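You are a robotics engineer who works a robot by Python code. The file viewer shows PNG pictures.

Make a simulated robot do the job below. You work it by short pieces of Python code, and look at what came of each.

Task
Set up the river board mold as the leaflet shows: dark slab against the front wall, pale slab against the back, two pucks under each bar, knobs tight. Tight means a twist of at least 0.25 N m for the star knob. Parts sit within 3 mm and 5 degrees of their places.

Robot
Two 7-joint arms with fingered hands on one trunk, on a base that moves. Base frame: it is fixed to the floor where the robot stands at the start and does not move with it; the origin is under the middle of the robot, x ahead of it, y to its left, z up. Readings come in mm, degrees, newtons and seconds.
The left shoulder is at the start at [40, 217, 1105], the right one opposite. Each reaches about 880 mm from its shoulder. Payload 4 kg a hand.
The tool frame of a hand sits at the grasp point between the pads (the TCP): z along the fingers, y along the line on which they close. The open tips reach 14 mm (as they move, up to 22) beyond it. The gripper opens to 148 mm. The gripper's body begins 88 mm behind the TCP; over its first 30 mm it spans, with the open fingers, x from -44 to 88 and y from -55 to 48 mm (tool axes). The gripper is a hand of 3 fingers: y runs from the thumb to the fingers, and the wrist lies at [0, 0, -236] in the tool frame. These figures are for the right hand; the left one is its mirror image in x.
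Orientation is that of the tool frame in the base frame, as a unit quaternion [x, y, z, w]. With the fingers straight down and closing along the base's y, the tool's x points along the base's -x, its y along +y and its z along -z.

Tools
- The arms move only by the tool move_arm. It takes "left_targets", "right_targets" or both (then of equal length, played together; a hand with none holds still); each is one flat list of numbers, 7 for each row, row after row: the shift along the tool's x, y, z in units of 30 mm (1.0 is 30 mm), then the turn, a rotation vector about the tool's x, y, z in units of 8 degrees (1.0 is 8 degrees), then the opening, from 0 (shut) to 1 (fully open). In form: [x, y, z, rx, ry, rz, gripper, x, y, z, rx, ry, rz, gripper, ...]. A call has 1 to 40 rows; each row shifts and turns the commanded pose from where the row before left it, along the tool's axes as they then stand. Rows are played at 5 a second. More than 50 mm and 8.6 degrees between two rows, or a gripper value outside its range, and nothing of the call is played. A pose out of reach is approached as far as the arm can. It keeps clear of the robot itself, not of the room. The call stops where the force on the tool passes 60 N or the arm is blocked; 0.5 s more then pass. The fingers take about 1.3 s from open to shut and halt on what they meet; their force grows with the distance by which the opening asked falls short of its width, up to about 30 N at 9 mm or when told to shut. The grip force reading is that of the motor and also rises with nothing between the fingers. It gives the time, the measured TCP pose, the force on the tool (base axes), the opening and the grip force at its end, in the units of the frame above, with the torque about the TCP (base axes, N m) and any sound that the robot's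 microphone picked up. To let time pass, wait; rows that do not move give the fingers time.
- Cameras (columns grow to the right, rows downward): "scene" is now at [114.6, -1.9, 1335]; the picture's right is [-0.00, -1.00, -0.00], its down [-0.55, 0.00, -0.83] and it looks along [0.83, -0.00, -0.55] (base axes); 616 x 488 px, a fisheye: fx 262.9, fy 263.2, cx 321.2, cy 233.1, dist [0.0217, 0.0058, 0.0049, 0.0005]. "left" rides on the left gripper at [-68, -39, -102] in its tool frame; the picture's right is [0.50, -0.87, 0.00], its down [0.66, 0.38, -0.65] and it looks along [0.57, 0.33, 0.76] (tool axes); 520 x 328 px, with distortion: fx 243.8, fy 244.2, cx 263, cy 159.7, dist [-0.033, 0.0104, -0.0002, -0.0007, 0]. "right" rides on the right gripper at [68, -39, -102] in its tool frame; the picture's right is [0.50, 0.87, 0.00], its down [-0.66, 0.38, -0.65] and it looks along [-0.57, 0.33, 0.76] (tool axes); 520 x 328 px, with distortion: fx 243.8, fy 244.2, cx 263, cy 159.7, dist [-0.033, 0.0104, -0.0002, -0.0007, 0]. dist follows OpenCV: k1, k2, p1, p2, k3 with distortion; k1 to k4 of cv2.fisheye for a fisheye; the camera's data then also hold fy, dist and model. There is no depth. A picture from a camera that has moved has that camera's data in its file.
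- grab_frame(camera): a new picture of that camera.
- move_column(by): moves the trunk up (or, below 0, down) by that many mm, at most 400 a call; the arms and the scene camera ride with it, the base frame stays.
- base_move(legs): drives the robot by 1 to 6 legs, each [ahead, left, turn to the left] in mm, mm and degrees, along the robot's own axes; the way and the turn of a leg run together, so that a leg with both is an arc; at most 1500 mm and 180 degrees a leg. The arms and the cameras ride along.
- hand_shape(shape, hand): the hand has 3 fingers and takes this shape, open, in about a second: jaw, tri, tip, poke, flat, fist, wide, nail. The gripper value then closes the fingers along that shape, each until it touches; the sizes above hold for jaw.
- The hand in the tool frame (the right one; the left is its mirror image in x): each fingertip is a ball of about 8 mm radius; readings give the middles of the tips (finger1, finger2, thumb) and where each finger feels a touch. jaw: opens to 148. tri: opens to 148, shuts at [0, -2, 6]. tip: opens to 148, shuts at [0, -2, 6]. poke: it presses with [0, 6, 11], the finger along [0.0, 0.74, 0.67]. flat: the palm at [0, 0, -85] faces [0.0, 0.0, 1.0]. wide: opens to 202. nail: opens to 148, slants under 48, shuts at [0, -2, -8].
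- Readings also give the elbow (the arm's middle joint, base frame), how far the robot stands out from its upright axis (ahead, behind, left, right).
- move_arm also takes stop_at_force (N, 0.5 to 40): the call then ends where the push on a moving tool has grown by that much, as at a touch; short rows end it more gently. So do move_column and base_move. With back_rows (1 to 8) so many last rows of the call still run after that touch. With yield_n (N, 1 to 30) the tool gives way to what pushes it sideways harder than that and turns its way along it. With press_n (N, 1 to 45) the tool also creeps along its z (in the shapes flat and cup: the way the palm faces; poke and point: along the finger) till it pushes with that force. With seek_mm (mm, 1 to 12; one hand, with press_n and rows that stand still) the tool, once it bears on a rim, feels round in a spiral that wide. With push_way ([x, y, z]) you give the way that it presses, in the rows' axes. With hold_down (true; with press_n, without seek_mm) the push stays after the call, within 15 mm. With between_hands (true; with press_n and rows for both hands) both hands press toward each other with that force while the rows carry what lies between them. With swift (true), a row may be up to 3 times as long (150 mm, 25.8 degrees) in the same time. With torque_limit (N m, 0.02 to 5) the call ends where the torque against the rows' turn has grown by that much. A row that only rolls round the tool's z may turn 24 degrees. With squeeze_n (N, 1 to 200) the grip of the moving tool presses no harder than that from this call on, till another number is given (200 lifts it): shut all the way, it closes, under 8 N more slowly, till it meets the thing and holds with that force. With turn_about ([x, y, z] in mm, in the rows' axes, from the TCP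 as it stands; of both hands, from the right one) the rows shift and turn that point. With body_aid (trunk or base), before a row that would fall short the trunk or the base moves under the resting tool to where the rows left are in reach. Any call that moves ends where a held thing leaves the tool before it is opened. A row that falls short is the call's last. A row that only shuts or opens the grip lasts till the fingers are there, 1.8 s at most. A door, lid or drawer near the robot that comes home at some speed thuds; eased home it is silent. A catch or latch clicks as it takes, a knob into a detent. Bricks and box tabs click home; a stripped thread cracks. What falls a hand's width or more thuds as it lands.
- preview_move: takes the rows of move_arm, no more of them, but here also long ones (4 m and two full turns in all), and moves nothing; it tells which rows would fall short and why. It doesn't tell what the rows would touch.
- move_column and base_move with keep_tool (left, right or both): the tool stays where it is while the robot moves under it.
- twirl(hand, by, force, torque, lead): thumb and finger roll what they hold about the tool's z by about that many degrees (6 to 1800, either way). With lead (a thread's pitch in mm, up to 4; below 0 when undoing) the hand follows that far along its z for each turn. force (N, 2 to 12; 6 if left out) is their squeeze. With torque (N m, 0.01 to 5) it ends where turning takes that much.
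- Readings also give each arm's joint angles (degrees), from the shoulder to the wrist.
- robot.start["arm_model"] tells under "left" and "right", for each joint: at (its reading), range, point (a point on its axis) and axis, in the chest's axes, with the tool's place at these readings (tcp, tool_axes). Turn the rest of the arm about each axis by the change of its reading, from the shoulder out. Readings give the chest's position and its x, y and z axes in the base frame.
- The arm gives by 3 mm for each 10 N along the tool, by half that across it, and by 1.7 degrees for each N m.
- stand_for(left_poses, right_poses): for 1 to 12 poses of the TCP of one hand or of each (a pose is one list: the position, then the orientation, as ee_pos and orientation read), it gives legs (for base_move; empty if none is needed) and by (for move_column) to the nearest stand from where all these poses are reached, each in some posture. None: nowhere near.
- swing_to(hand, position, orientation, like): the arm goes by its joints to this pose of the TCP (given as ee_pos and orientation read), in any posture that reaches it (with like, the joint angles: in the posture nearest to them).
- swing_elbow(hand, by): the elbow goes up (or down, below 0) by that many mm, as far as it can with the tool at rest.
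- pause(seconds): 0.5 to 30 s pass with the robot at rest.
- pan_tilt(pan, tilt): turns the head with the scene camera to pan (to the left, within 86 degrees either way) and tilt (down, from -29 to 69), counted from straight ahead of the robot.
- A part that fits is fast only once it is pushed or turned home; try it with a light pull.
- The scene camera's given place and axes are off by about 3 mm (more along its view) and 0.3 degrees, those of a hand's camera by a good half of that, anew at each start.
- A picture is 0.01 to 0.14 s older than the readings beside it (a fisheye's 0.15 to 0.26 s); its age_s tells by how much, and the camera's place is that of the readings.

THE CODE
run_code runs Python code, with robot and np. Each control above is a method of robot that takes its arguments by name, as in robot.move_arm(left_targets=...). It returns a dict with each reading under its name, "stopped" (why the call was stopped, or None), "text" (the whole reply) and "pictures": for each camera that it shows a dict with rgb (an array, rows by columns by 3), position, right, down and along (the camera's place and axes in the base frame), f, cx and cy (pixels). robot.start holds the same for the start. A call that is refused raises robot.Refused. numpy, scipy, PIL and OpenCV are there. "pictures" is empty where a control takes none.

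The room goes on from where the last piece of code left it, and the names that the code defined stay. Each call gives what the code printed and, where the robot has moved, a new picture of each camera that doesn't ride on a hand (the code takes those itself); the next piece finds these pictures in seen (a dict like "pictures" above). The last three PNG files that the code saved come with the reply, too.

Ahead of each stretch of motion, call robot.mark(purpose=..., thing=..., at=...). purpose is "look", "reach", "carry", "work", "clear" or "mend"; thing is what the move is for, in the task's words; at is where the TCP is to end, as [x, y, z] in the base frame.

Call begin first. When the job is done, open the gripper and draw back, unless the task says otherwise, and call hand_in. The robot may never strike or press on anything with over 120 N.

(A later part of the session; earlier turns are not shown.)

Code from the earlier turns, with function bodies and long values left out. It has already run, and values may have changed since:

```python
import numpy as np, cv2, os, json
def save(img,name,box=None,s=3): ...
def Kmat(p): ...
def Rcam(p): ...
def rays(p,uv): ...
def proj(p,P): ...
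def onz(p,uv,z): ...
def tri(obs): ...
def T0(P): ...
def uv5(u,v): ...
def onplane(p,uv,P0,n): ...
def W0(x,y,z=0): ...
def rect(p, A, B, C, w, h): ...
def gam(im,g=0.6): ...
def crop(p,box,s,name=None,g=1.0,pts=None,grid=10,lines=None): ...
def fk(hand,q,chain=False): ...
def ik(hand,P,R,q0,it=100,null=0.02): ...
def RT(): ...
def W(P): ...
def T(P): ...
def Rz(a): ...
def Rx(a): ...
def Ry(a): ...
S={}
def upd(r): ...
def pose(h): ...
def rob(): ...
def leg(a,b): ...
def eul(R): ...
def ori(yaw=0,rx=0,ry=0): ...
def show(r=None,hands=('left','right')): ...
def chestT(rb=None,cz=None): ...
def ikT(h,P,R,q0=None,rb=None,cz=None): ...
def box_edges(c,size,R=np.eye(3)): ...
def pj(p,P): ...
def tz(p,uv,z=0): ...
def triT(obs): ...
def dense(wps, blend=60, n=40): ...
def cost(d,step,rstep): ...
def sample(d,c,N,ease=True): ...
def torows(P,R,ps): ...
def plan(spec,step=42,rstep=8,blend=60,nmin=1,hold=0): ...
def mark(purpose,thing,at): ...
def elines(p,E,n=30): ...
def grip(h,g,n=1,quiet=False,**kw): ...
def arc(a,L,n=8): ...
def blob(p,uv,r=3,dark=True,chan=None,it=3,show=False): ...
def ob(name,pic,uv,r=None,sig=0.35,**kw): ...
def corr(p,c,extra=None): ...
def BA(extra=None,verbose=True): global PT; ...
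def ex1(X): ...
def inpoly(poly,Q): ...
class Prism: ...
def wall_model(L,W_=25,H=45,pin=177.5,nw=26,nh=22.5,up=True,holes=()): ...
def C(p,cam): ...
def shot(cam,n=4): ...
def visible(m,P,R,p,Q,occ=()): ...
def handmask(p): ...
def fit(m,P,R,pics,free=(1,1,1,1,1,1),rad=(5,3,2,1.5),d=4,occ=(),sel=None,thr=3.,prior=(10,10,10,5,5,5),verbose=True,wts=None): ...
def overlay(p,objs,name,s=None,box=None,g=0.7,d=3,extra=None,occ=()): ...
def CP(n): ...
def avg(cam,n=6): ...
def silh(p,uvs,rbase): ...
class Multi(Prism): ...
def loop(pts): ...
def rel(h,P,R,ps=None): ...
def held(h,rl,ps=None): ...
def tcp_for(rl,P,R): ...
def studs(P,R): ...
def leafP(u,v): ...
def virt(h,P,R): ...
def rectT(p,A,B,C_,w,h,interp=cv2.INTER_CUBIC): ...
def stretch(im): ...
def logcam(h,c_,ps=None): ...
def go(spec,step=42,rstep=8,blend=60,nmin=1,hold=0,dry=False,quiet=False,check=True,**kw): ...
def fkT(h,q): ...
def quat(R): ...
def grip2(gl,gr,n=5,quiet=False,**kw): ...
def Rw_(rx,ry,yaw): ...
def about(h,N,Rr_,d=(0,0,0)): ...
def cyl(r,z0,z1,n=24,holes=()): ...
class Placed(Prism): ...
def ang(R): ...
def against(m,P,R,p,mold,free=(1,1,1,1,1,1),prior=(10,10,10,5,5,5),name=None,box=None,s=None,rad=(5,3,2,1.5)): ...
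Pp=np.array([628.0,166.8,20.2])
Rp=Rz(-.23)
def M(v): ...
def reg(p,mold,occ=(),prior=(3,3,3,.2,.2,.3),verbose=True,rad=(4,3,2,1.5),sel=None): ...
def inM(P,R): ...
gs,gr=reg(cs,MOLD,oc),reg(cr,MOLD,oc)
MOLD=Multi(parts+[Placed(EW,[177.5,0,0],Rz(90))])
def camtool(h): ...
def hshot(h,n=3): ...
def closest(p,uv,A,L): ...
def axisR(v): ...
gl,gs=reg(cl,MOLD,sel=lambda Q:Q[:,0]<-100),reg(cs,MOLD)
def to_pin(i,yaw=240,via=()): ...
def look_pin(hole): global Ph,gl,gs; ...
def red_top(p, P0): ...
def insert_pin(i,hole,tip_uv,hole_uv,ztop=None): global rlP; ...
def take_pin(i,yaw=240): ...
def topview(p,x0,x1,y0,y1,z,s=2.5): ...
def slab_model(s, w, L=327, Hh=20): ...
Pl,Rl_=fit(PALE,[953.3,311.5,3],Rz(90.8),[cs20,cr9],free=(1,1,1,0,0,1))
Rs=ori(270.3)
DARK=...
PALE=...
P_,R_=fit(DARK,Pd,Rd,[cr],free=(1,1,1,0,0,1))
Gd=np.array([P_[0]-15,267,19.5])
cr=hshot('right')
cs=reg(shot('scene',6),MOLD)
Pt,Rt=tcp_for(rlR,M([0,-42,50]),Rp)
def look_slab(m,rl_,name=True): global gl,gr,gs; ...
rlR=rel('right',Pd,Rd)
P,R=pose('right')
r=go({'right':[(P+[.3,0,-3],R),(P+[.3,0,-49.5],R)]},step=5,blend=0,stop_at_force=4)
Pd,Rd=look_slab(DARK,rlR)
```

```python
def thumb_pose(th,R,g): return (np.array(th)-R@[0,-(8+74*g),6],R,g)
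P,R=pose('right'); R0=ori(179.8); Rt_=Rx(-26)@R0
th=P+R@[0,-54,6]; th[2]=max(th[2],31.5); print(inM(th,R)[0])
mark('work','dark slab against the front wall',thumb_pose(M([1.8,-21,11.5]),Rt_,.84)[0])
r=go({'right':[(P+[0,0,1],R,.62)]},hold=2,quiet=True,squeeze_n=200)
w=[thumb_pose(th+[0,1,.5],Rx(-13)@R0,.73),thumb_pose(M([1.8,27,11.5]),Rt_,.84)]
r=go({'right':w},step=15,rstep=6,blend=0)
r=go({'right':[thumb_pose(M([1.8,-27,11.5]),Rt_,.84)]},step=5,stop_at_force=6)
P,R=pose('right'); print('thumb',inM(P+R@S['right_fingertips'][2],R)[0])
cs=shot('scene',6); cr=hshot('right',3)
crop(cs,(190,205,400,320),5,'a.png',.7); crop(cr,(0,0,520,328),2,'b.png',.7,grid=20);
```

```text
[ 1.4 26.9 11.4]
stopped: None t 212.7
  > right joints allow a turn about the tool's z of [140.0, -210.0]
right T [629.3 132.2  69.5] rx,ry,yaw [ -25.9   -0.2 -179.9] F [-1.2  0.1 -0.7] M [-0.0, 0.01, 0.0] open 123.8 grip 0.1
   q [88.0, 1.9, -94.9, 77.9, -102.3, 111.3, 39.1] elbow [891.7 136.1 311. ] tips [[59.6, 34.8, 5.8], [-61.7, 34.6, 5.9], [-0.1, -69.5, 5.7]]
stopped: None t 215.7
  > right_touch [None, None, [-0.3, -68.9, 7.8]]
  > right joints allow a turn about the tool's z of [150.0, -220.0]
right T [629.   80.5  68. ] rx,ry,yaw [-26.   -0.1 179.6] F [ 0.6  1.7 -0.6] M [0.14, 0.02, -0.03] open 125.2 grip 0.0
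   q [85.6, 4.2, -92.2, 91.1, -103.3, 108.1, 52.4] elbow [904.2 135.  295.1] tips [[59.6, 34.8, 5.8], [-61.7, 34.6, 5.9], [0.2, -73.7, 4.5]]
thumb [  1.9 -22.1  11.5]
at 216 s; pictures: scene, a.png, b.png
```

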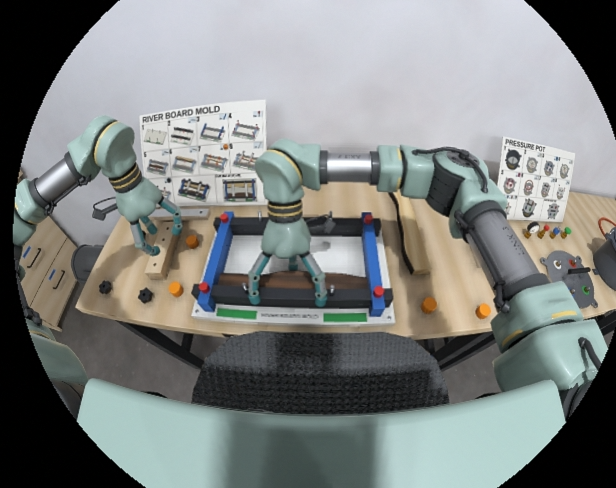

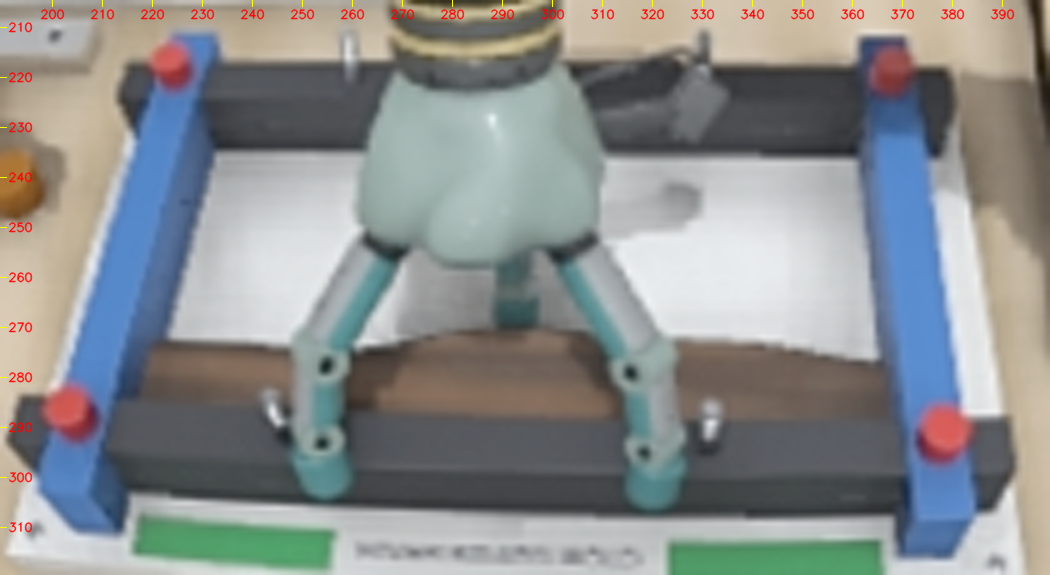

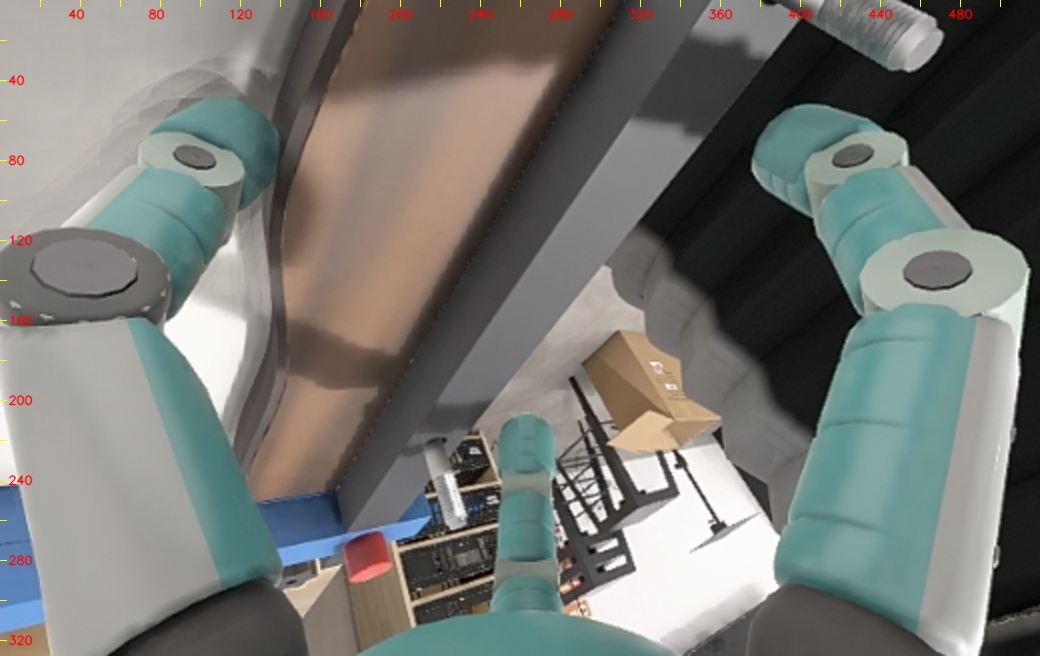

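```python
OCC=[(m,Pp,Rp) for m in MOLD.parts[1:]]
oc=[(DARK,M([0,-85,0]),Rp)]
gs,gr=reg(cs,MOLD,oc),reg(cr,MOLD,oc); gl=reg(hshot('left'),MOLD,oc)
for n,g in(('scene',gs),('right',gr),('left',gl)): print(n,inM(*fit(DARK,M([0,-84,0]),Rp,[g],free=(1,1,0,0,0,1),occ=OCC,verbose=False,prior=(1,10,1,1,1,5))))
overlay(gr,[(DARK,M([0,-85,0]),Rp)],'a.png',box=(100,0,340,290),occ=OCC);overlay(gs,[(DARK,M([0,-85,0]),Rp)],'b.png',occ=OCC);
```

```text
fit [627.7 166.3  20.5] rx,ry,yaw [0.19, -0.09, -0.17] n [1200] med 0.2 sd [0.1, 0.16, 0.22, 0.09, 0.09, 0.05]
fit [626.3 165.7  21.7] rx,ry,yaw [0.17, 0.2, -0.41] n [208] med 0.16 sd [0.86, 0.4, 0.4, 0.09, 0.1, 0.11]
fit [628.6 164.4  19.8] rx,ry,yaw [0.37, -0.08, -0.37] n [688] med 0.39 sd [0.19, 0.13, 0.2, 0.11, 0.04, 0.05]
scene (array([ -0.1, -85.1,   0. ]), array([0. , 0. , 0.1]))
right (array([  0.6, -83.3,   0. ]), array([0., 0., 0.]))
left (array([  0.2, -85.5,   0. ]), array([ 0. ,  0. , -0.4]))
at 216 s; pictures: a.png, b.png
```

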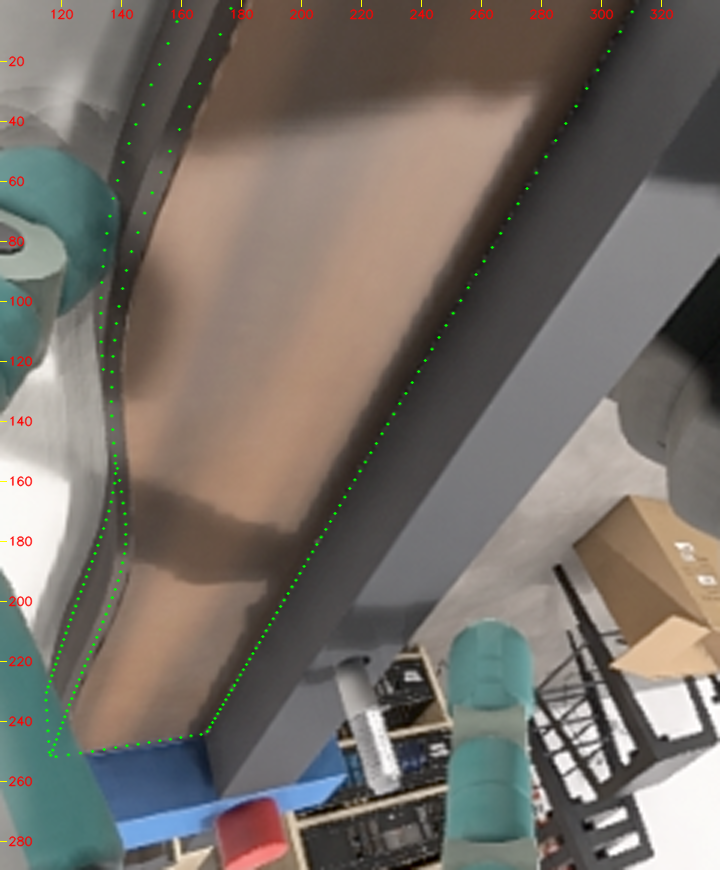

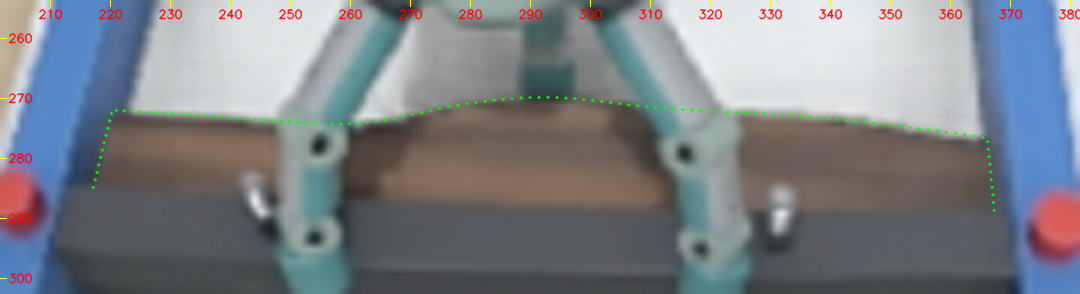

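```python
P,R=pose('right'); Rs=ori(271.2); Gp=Pl+Rl_@[PALE.cx,11.7,0]; Gp[2]=19.5; print(Gp)
mark('clear','dark slab',P+[0,15,85])
w=[(P+[0,10,6],R,None,.5),(P+[5,20,85],Rx(10)@R,.75),([880,270,150],ori(245),.55),(Gp+[0,0,75],Rs,.535),(Gp+[0,0,35],Rs,.535,.6)]
mark('reach','pale slab',Gp+[0,0,35])
r=go({'right':w},blend=[5,35,50,20])
cr=hshot('right'); P_,R_=fit(PALE,Pl,Rl_,[cr],free=(1,1,0,0,0,1)); fit(PALE,Pl,Rl_,[cr],free=(1,1,1,0,0,1)); print(rel('right',P_,R_)[0])
overlay(cr,[(PALE,P_,R_)],'b.png',box=(0,0,520,328),s=2);
```

```text
[941.  308.   19.5]
stopped: None t 219.7
  > right joints allow a turn about the tool's z of [270.0, -90.0]
right T [942.3 307.6  52.2] rx,ry,yaw [ -0.5   0.1 -88.8] F [-0.4 -0.3  0.8] M [-0.0, 0.01, 0.03] open 80.2 grip 0.0
   q [97.0, 35.9, -109.4, 79.3, -108.1, 90.8, -76.5] elbow [1100.9   80.5  348.6] tips [[41.0, 24.9, 6.2], [-42.6, 24.3, 6.4], [-0.6, -47.4, 4.3]]
fit [951.6 307.4   2.5] rx,ry,yaw [0.0, 0.0, 92.09] n [102] med 0.52 sd [0.1, 0.71, 0.0, 0.0, 0.0, 0.11]
fit [952.5 322.2   8. ] rx,ry,yaw [0.0, 0.0, 90.95] n [121] med 0.14 sd [0.08, 0.69, 0.24, 0.0, 0.0, 0.05]
[-0.1  9.4 49.6]
at 220 s; pictures: scene, b.png
```

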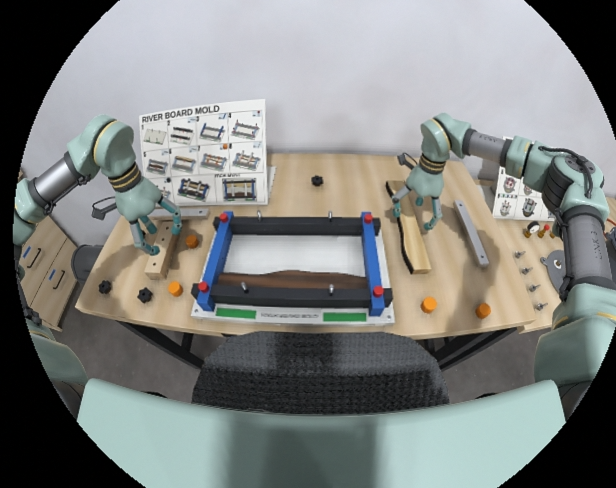

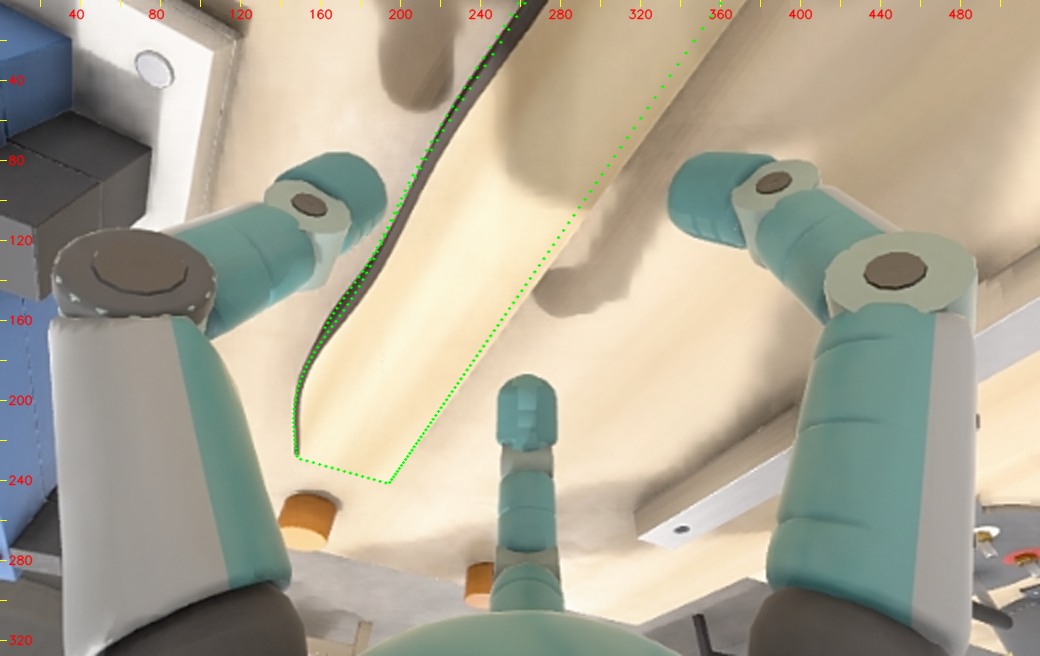

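```python
Gp=np.array([940.4,308,20]); Rs=ori(271)
mark('reach','pale slab',Gp)
r=go({'right':[(Gp+[0,0,24],Rs,.56),(Gp,Rs,.56)]},step=6,blend=0,stop_at_force=5); assert not r['stopped']
r=grip('right',.27,n=5,squeeze_n=11)
cr=hshot('right'); cs=reg(shot('scene',6),MOLD,[(DARK,M([0,-85,0]),Rp)])
P_,R_=fit(PALE,Pl,Rl_,[cr,cs],rad=(8,5,3,2,1.5),free=(1,1,1,0,0,1)); P_,R_=fit(PALE,[P_[0],Pl[1],3],R_,[cs],free=(1,1,0,0,0,1)); rlR=rel('right',P_,R_); print(rlR[0])
overlay(cr,[(PALE,P_,R_)],'b.png',box=(0,0,520,328),s=2); overlay(cs,[(PALE,P_,R_)],'a.png');
Pt,Rt=tcp_for(rlR,M([0,47,51]),Rp@Rz(180)); print(Pt,eul(Rt))
P,R=pose('right')
wp={'right':[(P+[-3,0,75],R,None,.7),([880,280,148],Rz(25)@R),(Pt+[40,8,55],Rt),(Pt,Rt,None,.4)]}
go(wp,step=38,blend=[30,60,35],dry=True);
```

```text
stopped: None t 221.8
  > right joints allow a turn about the tool's z of [270.0, -100.0]
right T [940.6 306.4  21.5] rx,ry,yaw [  0.1   0.1 -88.8] F [-0.2 -0.6  0.6] M [0.02, -0.01, 0.03] open 81.6 grip 0.1
   q [93.5, 35.6, -109.2, 79.2, -109.4, 87.3, -74.2] elbow [1098.1   88.3  333.9] tips [[42.2, 24.9, 5.8], [-42.5, 24.4, 6.3], [0.0, -49.3, 5.2]]
stopped: None t 223.6
  > left_mean force [0.02, 0.15, 0.13]
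  > right_mean force [-0.06, 0.0, 0.15]
  > right_touch [[22.2, 12.5, 4.3], [-21.5, 13.2, 3.9], [-0.1, -34.5, 5.8]]
  > right joints allow a turn about the tool's z of [270.0, -100.0]
right T [941.9 306.8  20. ] rx,ry,yaw [  0.1   0.1 -88.8] F [0.7 0.4 0.2] M [0.03, 0.04, -0.04] open 55.4 grip 10.9
   q [93.5, 35.6, -109.2, 79.1, -109.4, 87.3, -74.4] elbow [1100.4   82.2  334.8] tips [[21.8, 17.6, 4.7], [-22.3, 18.8, 3.4], [-1.1, -40.7, 6.1]]
fit [627.7 166.3  20.6] rx,ry,yaw [0.2, -0.1, -0.16] n [1341] med 0.2 sd [0.09, 0.15, 0.21, 0.08, 0.08, 0.05]
fit [952.3 308.    8.5] rx,ry,yaw [0.0, 0.0, 91.02] n [92, 174] med 0.29 sd [0.13, 0.4, 0.27, 0.0, 0.0, 0.05]
fit [952.9 311.5   3. ] rx,ry,yaw [0.0, 0.0, 91.42] n [172] med 0.25 sd [0.28, 0.43, 0.0, 0.0, 0.0, 0.13]
[ 4.5 11.1 17. ]
[632.6 202.7  88.2] [-0.1  0.1 -0.5]
20 rows: every row is in reach
right fingertips at the last pose, as now bent (base frame): [[1284.0, -492.0, 942.0], [1323.0, -513.0, 942.0], [1275.0, -553.0, 940.0]]
at 224 s; pictures: scene, b.png, a.png
```

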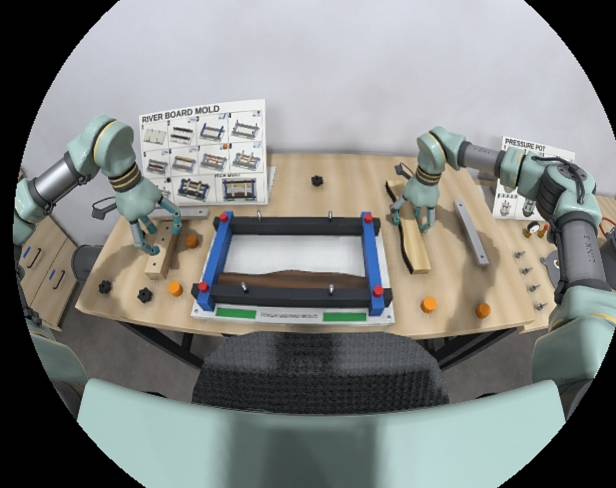

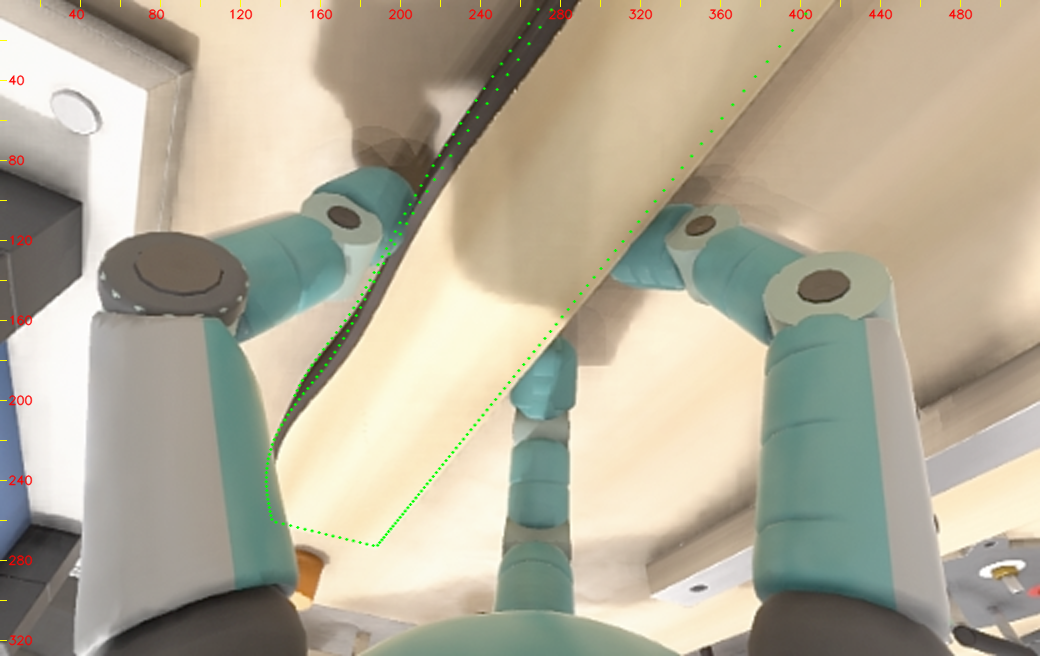

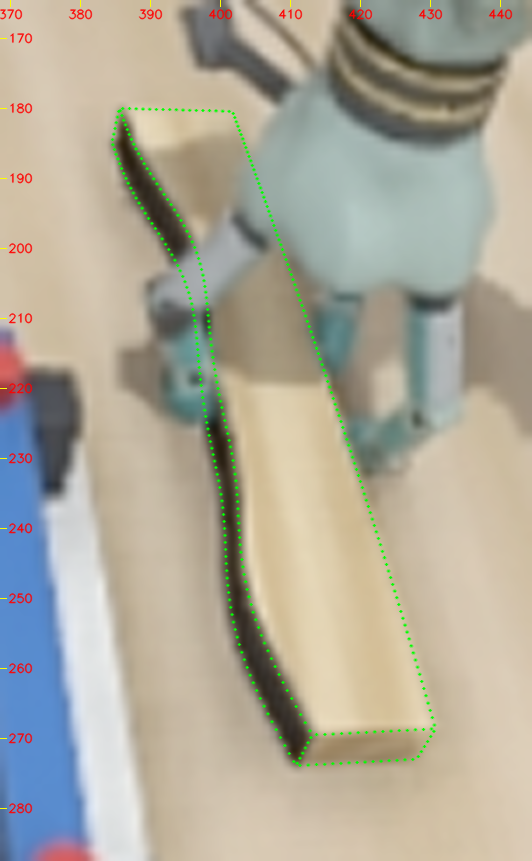

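```python
mark('carry','pale slab',Pt)
r=go(wp,step=38,blend=[30,60,35])
MOLD0=MOLD; MOLD=Multi(MOLD0.parts+[Placed(DARK,[0,-85.2,0])])
P_,R_=look_slab(PALE,rlR)
```

```text
stopped: None t 228.2
  > right_touch [[21.4, 11.8, 2.7], [-21.2, 11.9, 3.3], [0.2, -34.6, 6.1]]
  > right joints allow a turn about the tool's z of [320.0, -40.0]
right T [630.1 204.9  88.2] rx,ry,yaw [ 0.   0.  -0.8] F [ 0.1 -0.3 -1.9] M [0.03, -0.04, 0.04] open 55.5 grip 11.4
   q [101.7, 2.3, -106.2, 86.8, -103.6, 89.6, -124.2] elbow [894.4 133.6 388.3] tips [[21.3, 18.4, 3.1], [-21.7, 17.6, 4.5], [-1.1, -40.7, 6.1]]
fit [628.  166.2  20.5] rx,ry,yaw [0.2, -0.05, -0.17] n [1203] med 0.2 sd [0.1, 0.16, 0.21, 0.1, 0.09, 0.05]
fit [627.7 167.4  21.9] rx,ry,yaw [-0.07, -0.34, -0.5] n [343] med 0.28 sd [0.14, 0.09, 0.1, 0.06, 0.06, 0.05]
fit [626.6 165.3  20.9] rx,ry,yaw [0.4, -0.11, -0.28] n [526] med 0.44 sd [0.16, 0.16, 0.21, 0.13, 0.05, 0.07]
expected (array([-2.4, 49.2, 51. ]), array([  0.1,  -0.1, 179.6]))
fit [625.2 216.1  72.2] rx,ry,yaw [0.59, -0.35, 179.01] n [215, 100, 132] med 0.33 sd [0.26, 0.1, 0.27, 0.37, 0.08, 0.06]
all (array([-3. , 49.3, 52. ]), array([  0.6,  -0.3, 179.2]))
scene (array([-3.1, 49.4, 52. ]), array([  0.6,  -0.3, 179.4]))
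right (array([-2.2, 49.1, 52. ]), array([  0.6,  -0.3, 179.3]))
left (array([-3.6, 50.2, 52. ]), array([  0.6,  -0.3, 179.1]))
at 228 s; pictures: scene, a.png, b.png, c.png
```

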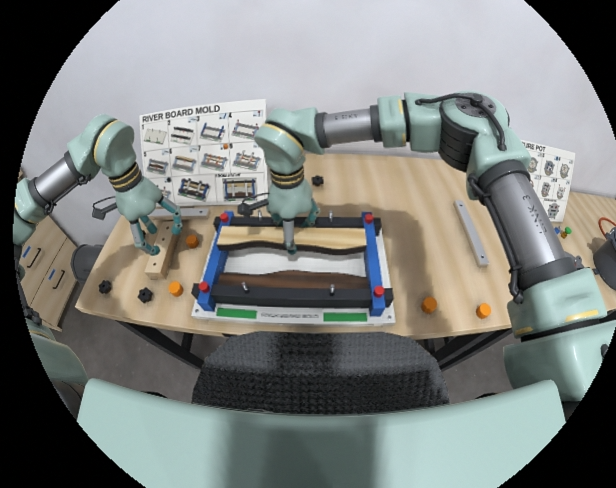

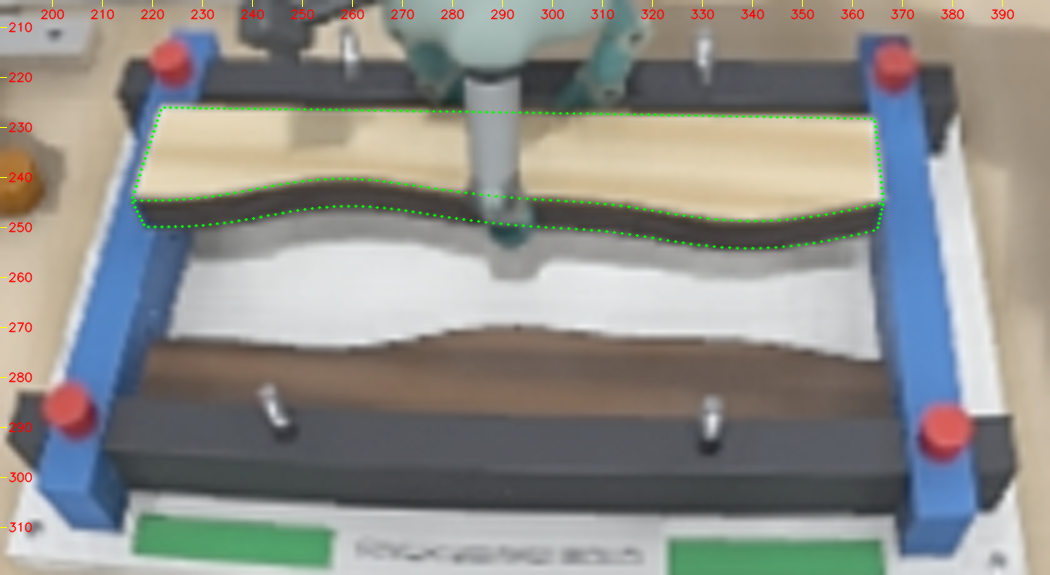

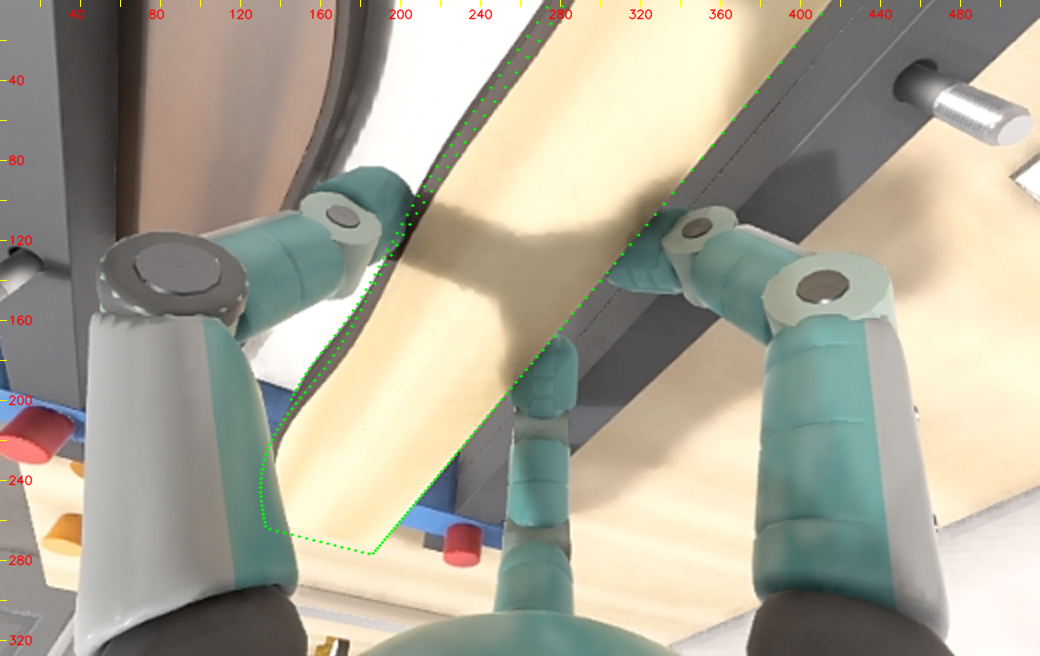

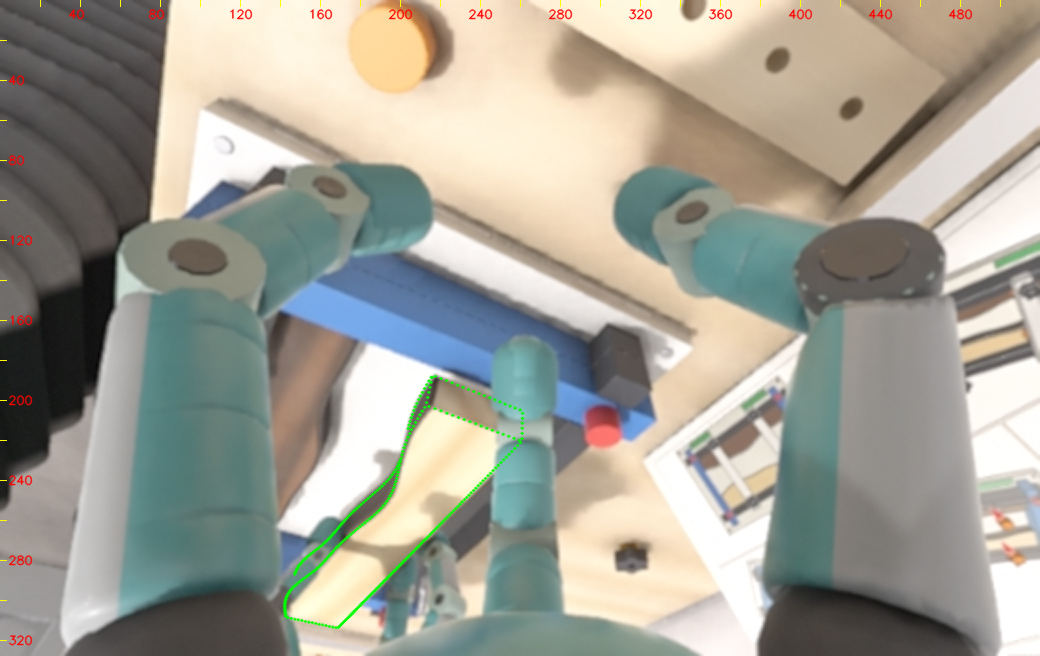

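```python
rlR=rel('right',P_,R_)
Pt,Rt=tcp_for(rlR,M([0,47,47]),Rp@Rz(180))
mark('carry','pale slab',Pt+[0,0,-47])
r=go({'right':[(Pt,Rt,None,.6),(Pt+[0,0,-49.5],Rt)]},step=5,blend=0,stop_at_force=4)
P_,R_=held('right',rlR); print(inM(P_,R_))
cs=shot('scene',6); gs=reg(cs,MOLD,[(PALE,P_,R_)]); P_,R_=fit(PALE,P_,R_,[gs],occ=OCC,prior=(3,5,3,1,2,3)); print(inM(P_,R_))
overlay(gs,[(PALE,P_,R_)],'a.png',box=(190,205,400,320),occ=OCC); crop(hshot('right',2),(0,0,520,328),2,'b.png',.8,grid=20);
```

```text
stopped: stopped in row 13 (right hand): the force on the tool changed by as much as was asked; the commanded pose now lies on the row's line, as far along as the tool got t 231.4
  > right_touch [[20.5, 12.1, 4.2], [-20.9, 11.6, 2.9], [0.7, -35.1, 5.9]]
  > right joints allow a turn about the tool's z of [320.0, -50.0]
  > stopped in row 13 (right hand) the force on the tool changed by as much as was asked; the commanded pose now lies on the row's line, as far along as the tool got
right T [632.9 203.2  37.5] rx,ry,yaw [-0.8  0.3 -0.2] F [-0.1 -0.5 -0.8] M [-0.08, -0.01, 0.03] open 56.2 grip 11.0
   q [96.6, 2.3, -108.5, 86.5, -106.1, 85.4, -122.8] elbow [895.4 136.2 358.1] tips [[21.3, 18.4, 3.1], [-20.6, 17.8, 2.8], [-1.1, -40.7, 6.1]]
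(array([-0.4, 47.3,  1.2]), array([ -0.2,  -0.1, 179.8]))
fit [627.8 166.6  20.4] rx,ry,yaw [0.21, -0.04, -0.14] n [1278] med 0.2 sd [0.09, 0.15, 0.2, 0.08, 0.09, 0.05]
fit [627.2 211.2  23.5] rx,ry,yaw [-2.47, -0.56, 179.57] n [214] med 0.24 sd [0.38, 1.23, 1.58, 0.75, 1.08, 0.75]
(array([-0.9, 44.4,  3.3]), array([ -2.5,  -0.6, 179.8]))
at 231 s; pictures: scene, a.png, b.png
```

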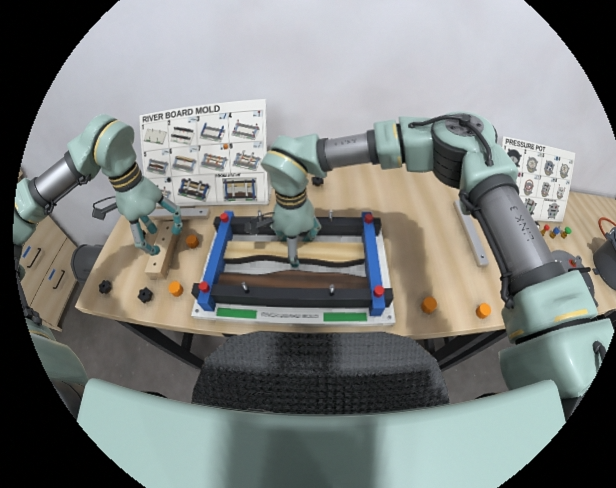

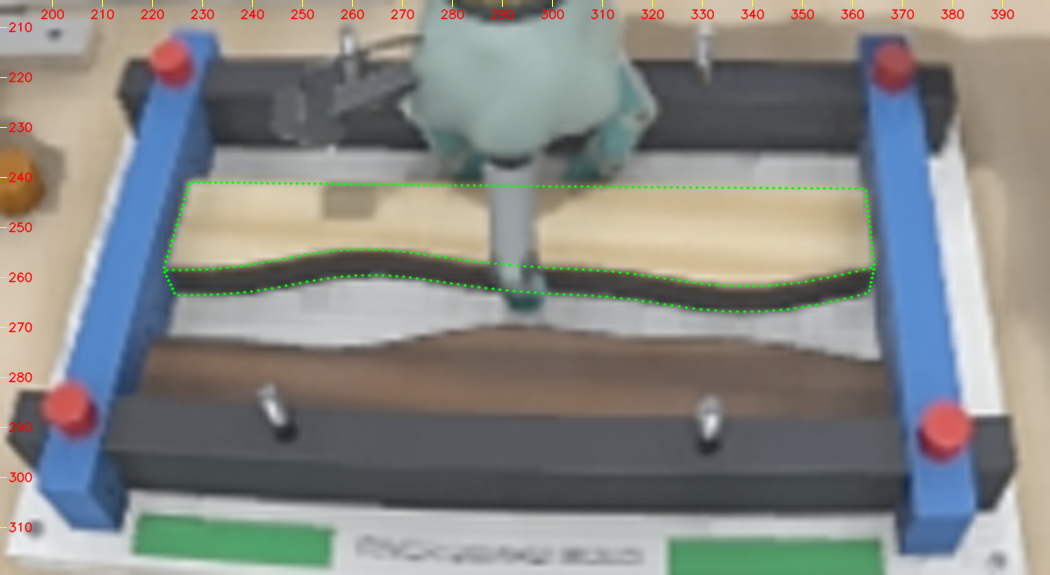

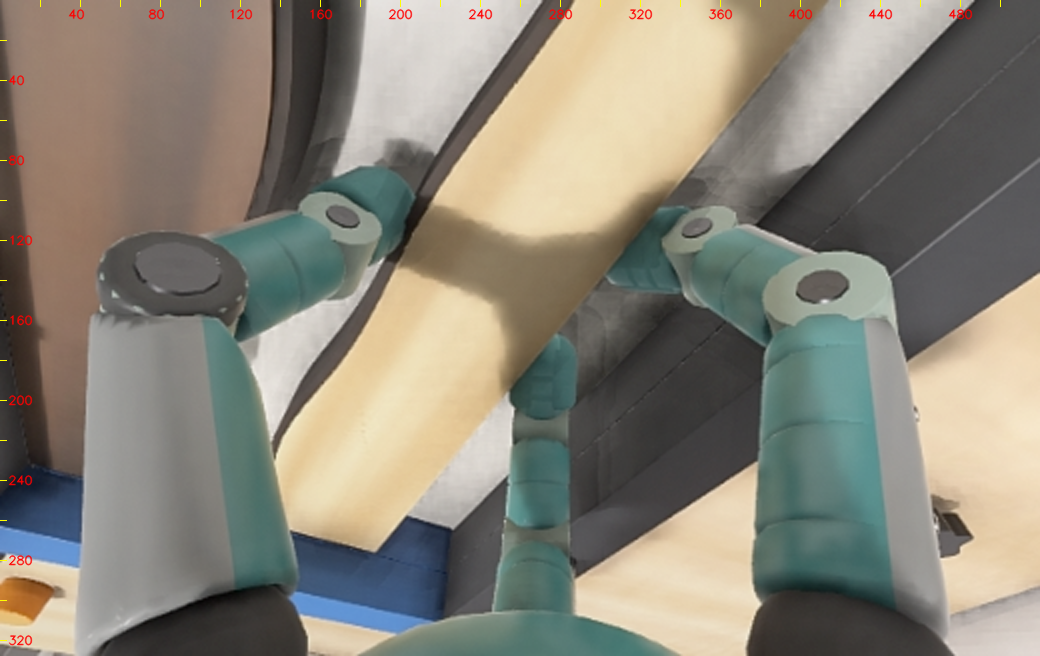

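```python
P,R=pose('right'); R0=ori(-.2); Rt_=Rx(30)@R0; xt=4.0
mark('work','pale slab against the back wall',thumb_pose(M([xt,30,11.5]),Rt_,.84)[0])
r=go({'right':[(P+[0,0,.5],R,.52)]},hold=2,quiet=True,squeeze_n=200)
w=[thumb_pose(M([xt,-5,11.5]),Rx(15)@R0,.53),thumb_pose(M([xt,1,11.5]),Rt_,.56),thumb_pose(M([xt,7,11.5]),Rt_,.84)+(.3,)]
r=go({'right':w},step=15,rstep=6,blend=0)
r=go({'right':[thumb_pose(M([xt,38,11.5]),Rt_,.84)]},step=5,stop_at_force=6)
P,R=pose('right'); print('thumb',inM(P+R@S['right_fingertips'][2],R)[0])
cs=shot('scene',6); cr=hshot('right',3); oc=[(PALE,M([0,85,0]),Rp@Rz(180))]
gs,gr=reg(cs,MOLD,oc),reg(cr,MOLD,oc)
for n,g in(('scene',gs),('right',gr)): print(n,inM(*fit(PALE,M([0,84,0]),Rp@Rz(180),[g],free=(1,1,0,0,0,1),occ=OCC,verbose=False,prior=(1,10,1,1,1,5))))
overlay(gs,oc,'a.png',box=(190,205,400,320),occ=OCC); overlay(gr,oc,'b.png',box=(0,0,520,328),s=2,occ=OCC);
```

```text
stopped: None t 236.0
  > right_touch [None, None, [-0.6, -66.0, 9.0]]
  > right joints allow a turn about the tool's z of [290.0, -100.0]
right T [630.7 229.7  73.6] rx,ry,yaw [30.3 -0.1 -0.1] F [-1.6 -0.7 -0.3] M [-0.04, 0.0, -0.03] open 124.5 grip 0.1
   q [105.7, -0.6, -116.3, 106.5, -136.8, 83.4, -89.3] elbow [879.6 124.3 409.7] tips [[61.4, 34.9, 5.6], [-61.5, 35.2, 6.0], [-0.2, -72.1, 5.6]]
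stopped: None t 238.2
  > right_touch [None, None, [0.3, -68.5, 8.8]]
  > right joints allow a turn about the tool's z of [290.0, -100.0]
right T [633.3 260.4  70.4] rx,ry,yaw [29.6 -0.  -0. ] F [-1.4 -4.9  1.5] M [-0.23, 0.01, -0.05] open 125.5 grip 0.1
   q [104.5, 0.4, -116.7, 100.2, -134.2, 79.9, -94.8] elbow [884.6 127.8 403.2] tips [[61.4, 34.9, 5.6], [-61.5, 35.2, 6.0], [-0.6, -73.8, 4.7]]
thumb [ 5.8 31.8  9.7]
fit [628.  166.8  20.4] rx,ry,yaw [0.35, 0.01, -0.15] n [1244] med 0.22 sd [0.1, 0.17, 0.22, 0.1, 0.1, 0.05]
fit [631.8 167.9  21.1] rx,ry,yaw [0.04, 0.04, -0.34] n [168] med 0.13 sd [1.18, 0.72, 0.58, 0.1, 0.11, 0.14]
scene (array([ 0.6, 85.6,  0. ]), array([  0. ,   0. , 179.9]))
right (array([ 1.3, 84.8,  0. ]), array([   0. ,    0. , -179.9]))
at 238 s; pictures: scene, a.png, b.png
```

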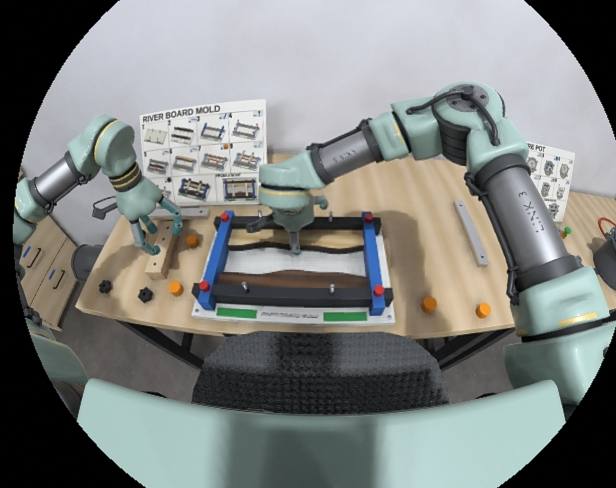

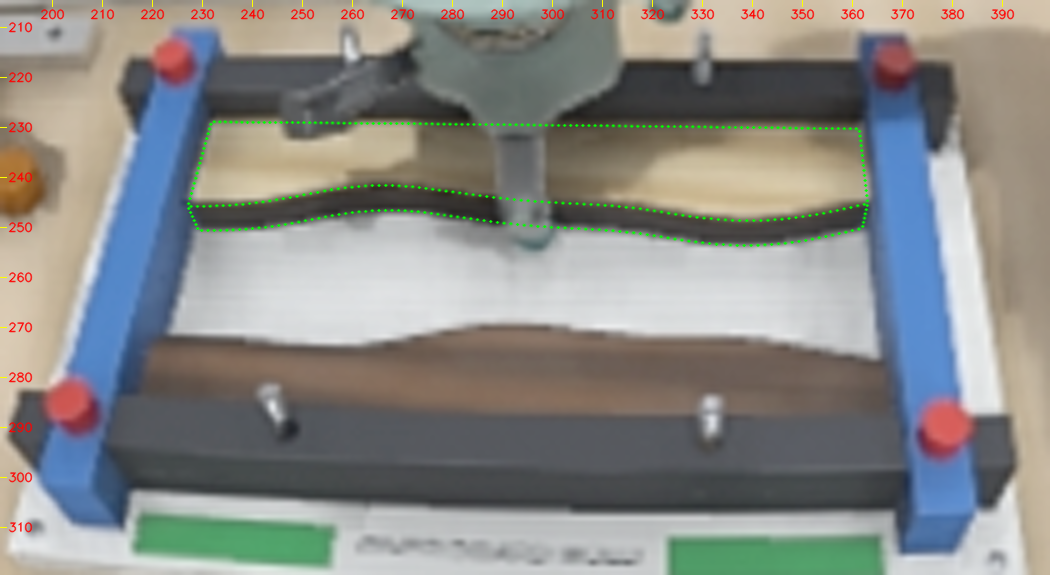

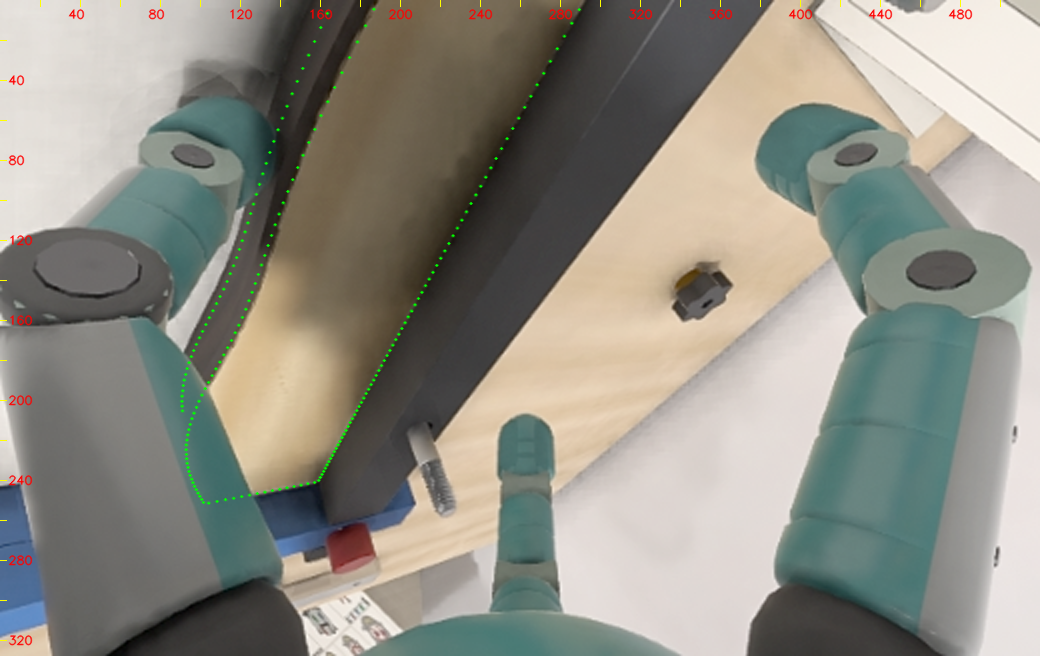

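```python
import inspect
print(S.keys())
print(pose('right'),pose('left'))
c30=shot('scene',4)
crop(c30,(0,0,616,488),2,'a.png')
```

```text
dict_keys(['stopped', 't', 'left_ee_pos', 'left_orientation', 'left_wrist_force', 'left_moment', 'left_opening', 'left_grip_force', 'left_shape', 'left_fingertips', 'left_joint angles', 'left_elbow', 'right_ee_pos', 'right_orientation', 'right_wrist_force', 'right_moment', 'right_opening', 'right_grip_force', 'right_shape', 'right_fingertips', 'right_joint angles', 'right_elbow', 'trunk travel left (down, up)', 'robot x, y, heading', 'stands out', 'chest position', 'chest axes', 'head pan, tilt', "left joints allow a turn about the tool's z of", 'left_mean force', 'left_touch', 'right_mean force', 'cut short', "right joints allow a turn about the tool's z of", 'right hand out of reach, approached as far as the arm can', 'right_touch', 'stopped in row 20 (right hand)', 'stopped in row 12 (left hand)', 'stopped in row 5 (left hand)', 'stopped in row 19 (left hand)', 'stopped in row 16 (left hand)', 'stopped in row 13 (right hand)'])
(array([633.3, 260.4,  70.4]), array([[-1. ,  0. ,  0. ],
       [ 0. ,  0.9,  0.5],
       [ 0. ,  0.5, -0.9]])) (array([341.8, 150.7, 140.2]), array([[ 0.5,  0.9, -0. ],
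       [ 0.9, -0.5, -0. ],
       [-0. ,  0. , -1. ]]))
at 238 s; pictures: a.png
```

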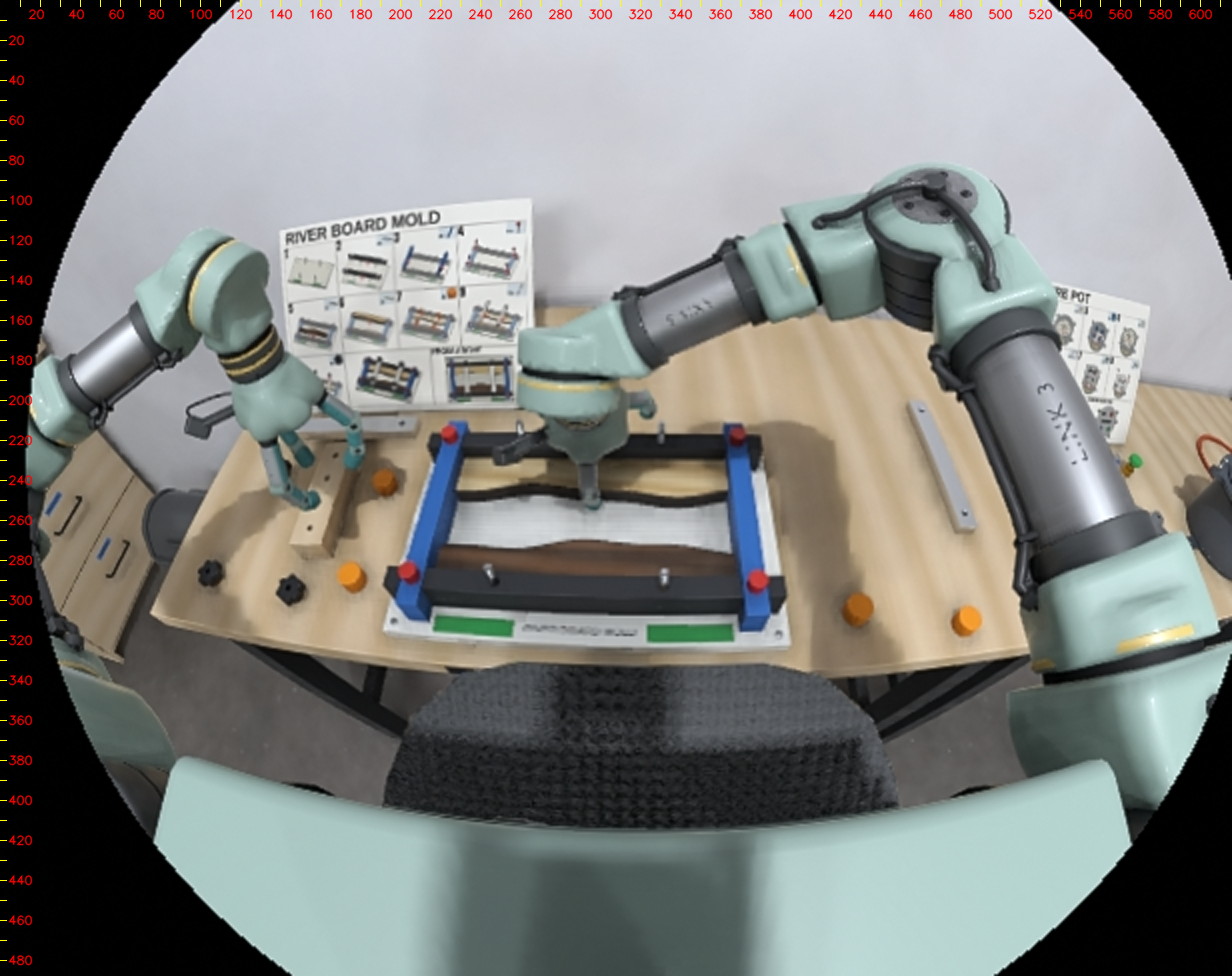

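```python
print(type(MOLD), len(MOLD.parts) if hasattr(MOLD,'parts') else vars(MOLD).keys())
print(OCC if len(OCC)<10 else len(OCC))
PUCK=cyl(15,0,20)
g30=reg(c30,MOLD,OCC)
cl30=hshot('left')
pk={}
for n,P0 in dict(L1=(344,89,3),L2=(345.5,232.8,3),R1=(940,70,3),R2=(1080,50,3)).items():
    if n[0]=='R':
        P0=tz(g30,(428.5,303.5) if n=='R1' else (483.5,309.5),23)-[0,0,20]; print(P0)
    pk[n]=fit(PUCK,P0,np.eye(3),[g30],free=(1,1,0,0,0,0),d=2)[0]
overlay(g30,[(PUCK,pk[n],np.eye(3)) for n in pk],'a.png',box=(150,220,510,330),s=4,d=6)
overlay(cl30,[(PUCK,pk[n],np.eye(3)) for n in ('L1','L2')],'b.png',box=(0,0,520,328),s=2,d=3)
```

```text
<class 'Multi'> 6
[(<Placed object at 0x7f4d741b4ec0>, array([628. , 166.8,  20.2]), array([[ 1.,  0.,  0.],
       [-0.,  1., -0.],
       [-0.,  0.,  1.]])), (<Placed object at 0x7f4d74186210>, array([628. , 166.8,  20.2]), array([[ 1.,  0.,  0.],
       [-0.,  1., -0.],
       [-0.,  0.,  1.]])), (<Placed object at 0x7f4d74186c10>, array([628. , 166.8,  20.2]), array([[ 1.,  0.,  0.],
       [-0.,  1., -0.],
       [-0.,  0.,  1.]])), (<Placed object at 0x7f4d74b9b950>, array([628. , 166.8,  20.2]), array([[ 1.,  0.,  0.],
       [-0.,  1., -0.],
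       [-0.,  0.,  1.]]))]
fit [628.  166.8  20.4] rx,ry,yaw [0.38, -0.0, -0.16] n [1301] med 0.22 sd [0.1, 0.17, 0.21, 0.1, 0.1, 0.05]
fit [344.8  88.    3. ] rx,ry,yaw [0.0, 0.0, 0.0] n [35] med 0.19 sd [0.49, 0.61, 0.0, 0.0, 0.0, 0.0]
fit [346.6 231.3   3. ] rx,ry,yaw [0.0, 0.0, 0.0] n [36] med 0.17 sd [0.66, 0.75, 0.0, 0.0, 0.0, 0.0]
[[929.9  57.2   3. ]]
Traceback (most recent call last):
  File "code91", line 10, in <module>
    pk[n]=fit(PUCK,P0,np.eye(3),[g30],free=(1,1,0,0,0,0),d=2)[0]
          ~~~^^^^^^^^^^^^^^^^^^^^^^^^^^^^^^^^^^^^^^^^^^^^^^^^
  File "code31", line 58, in fit
    v=visible(m,P,R,p,Q,occ); q=Q[v]; u=pj(p,q@R.T+P); u2=pj(p,(q+D[v]*.5)@R.T+P)
  File "code31", line 37, in visible
    cam=R.T@(T(p['position'])-P); d=cam-Q; d/=np.linalg.norm(d,axis=1)[:,None]
        ~~~^^~~~~~~~~~~~~~~~~~~~
ValueError: matmul: Input operand 1 has a mismatch in its core dimension 0, with gufunc signature (n?,k),(k,m?)->(n?,m?) (size 1 is different from 3)
at 238 s; pictures: none, as the robot has not moved
```

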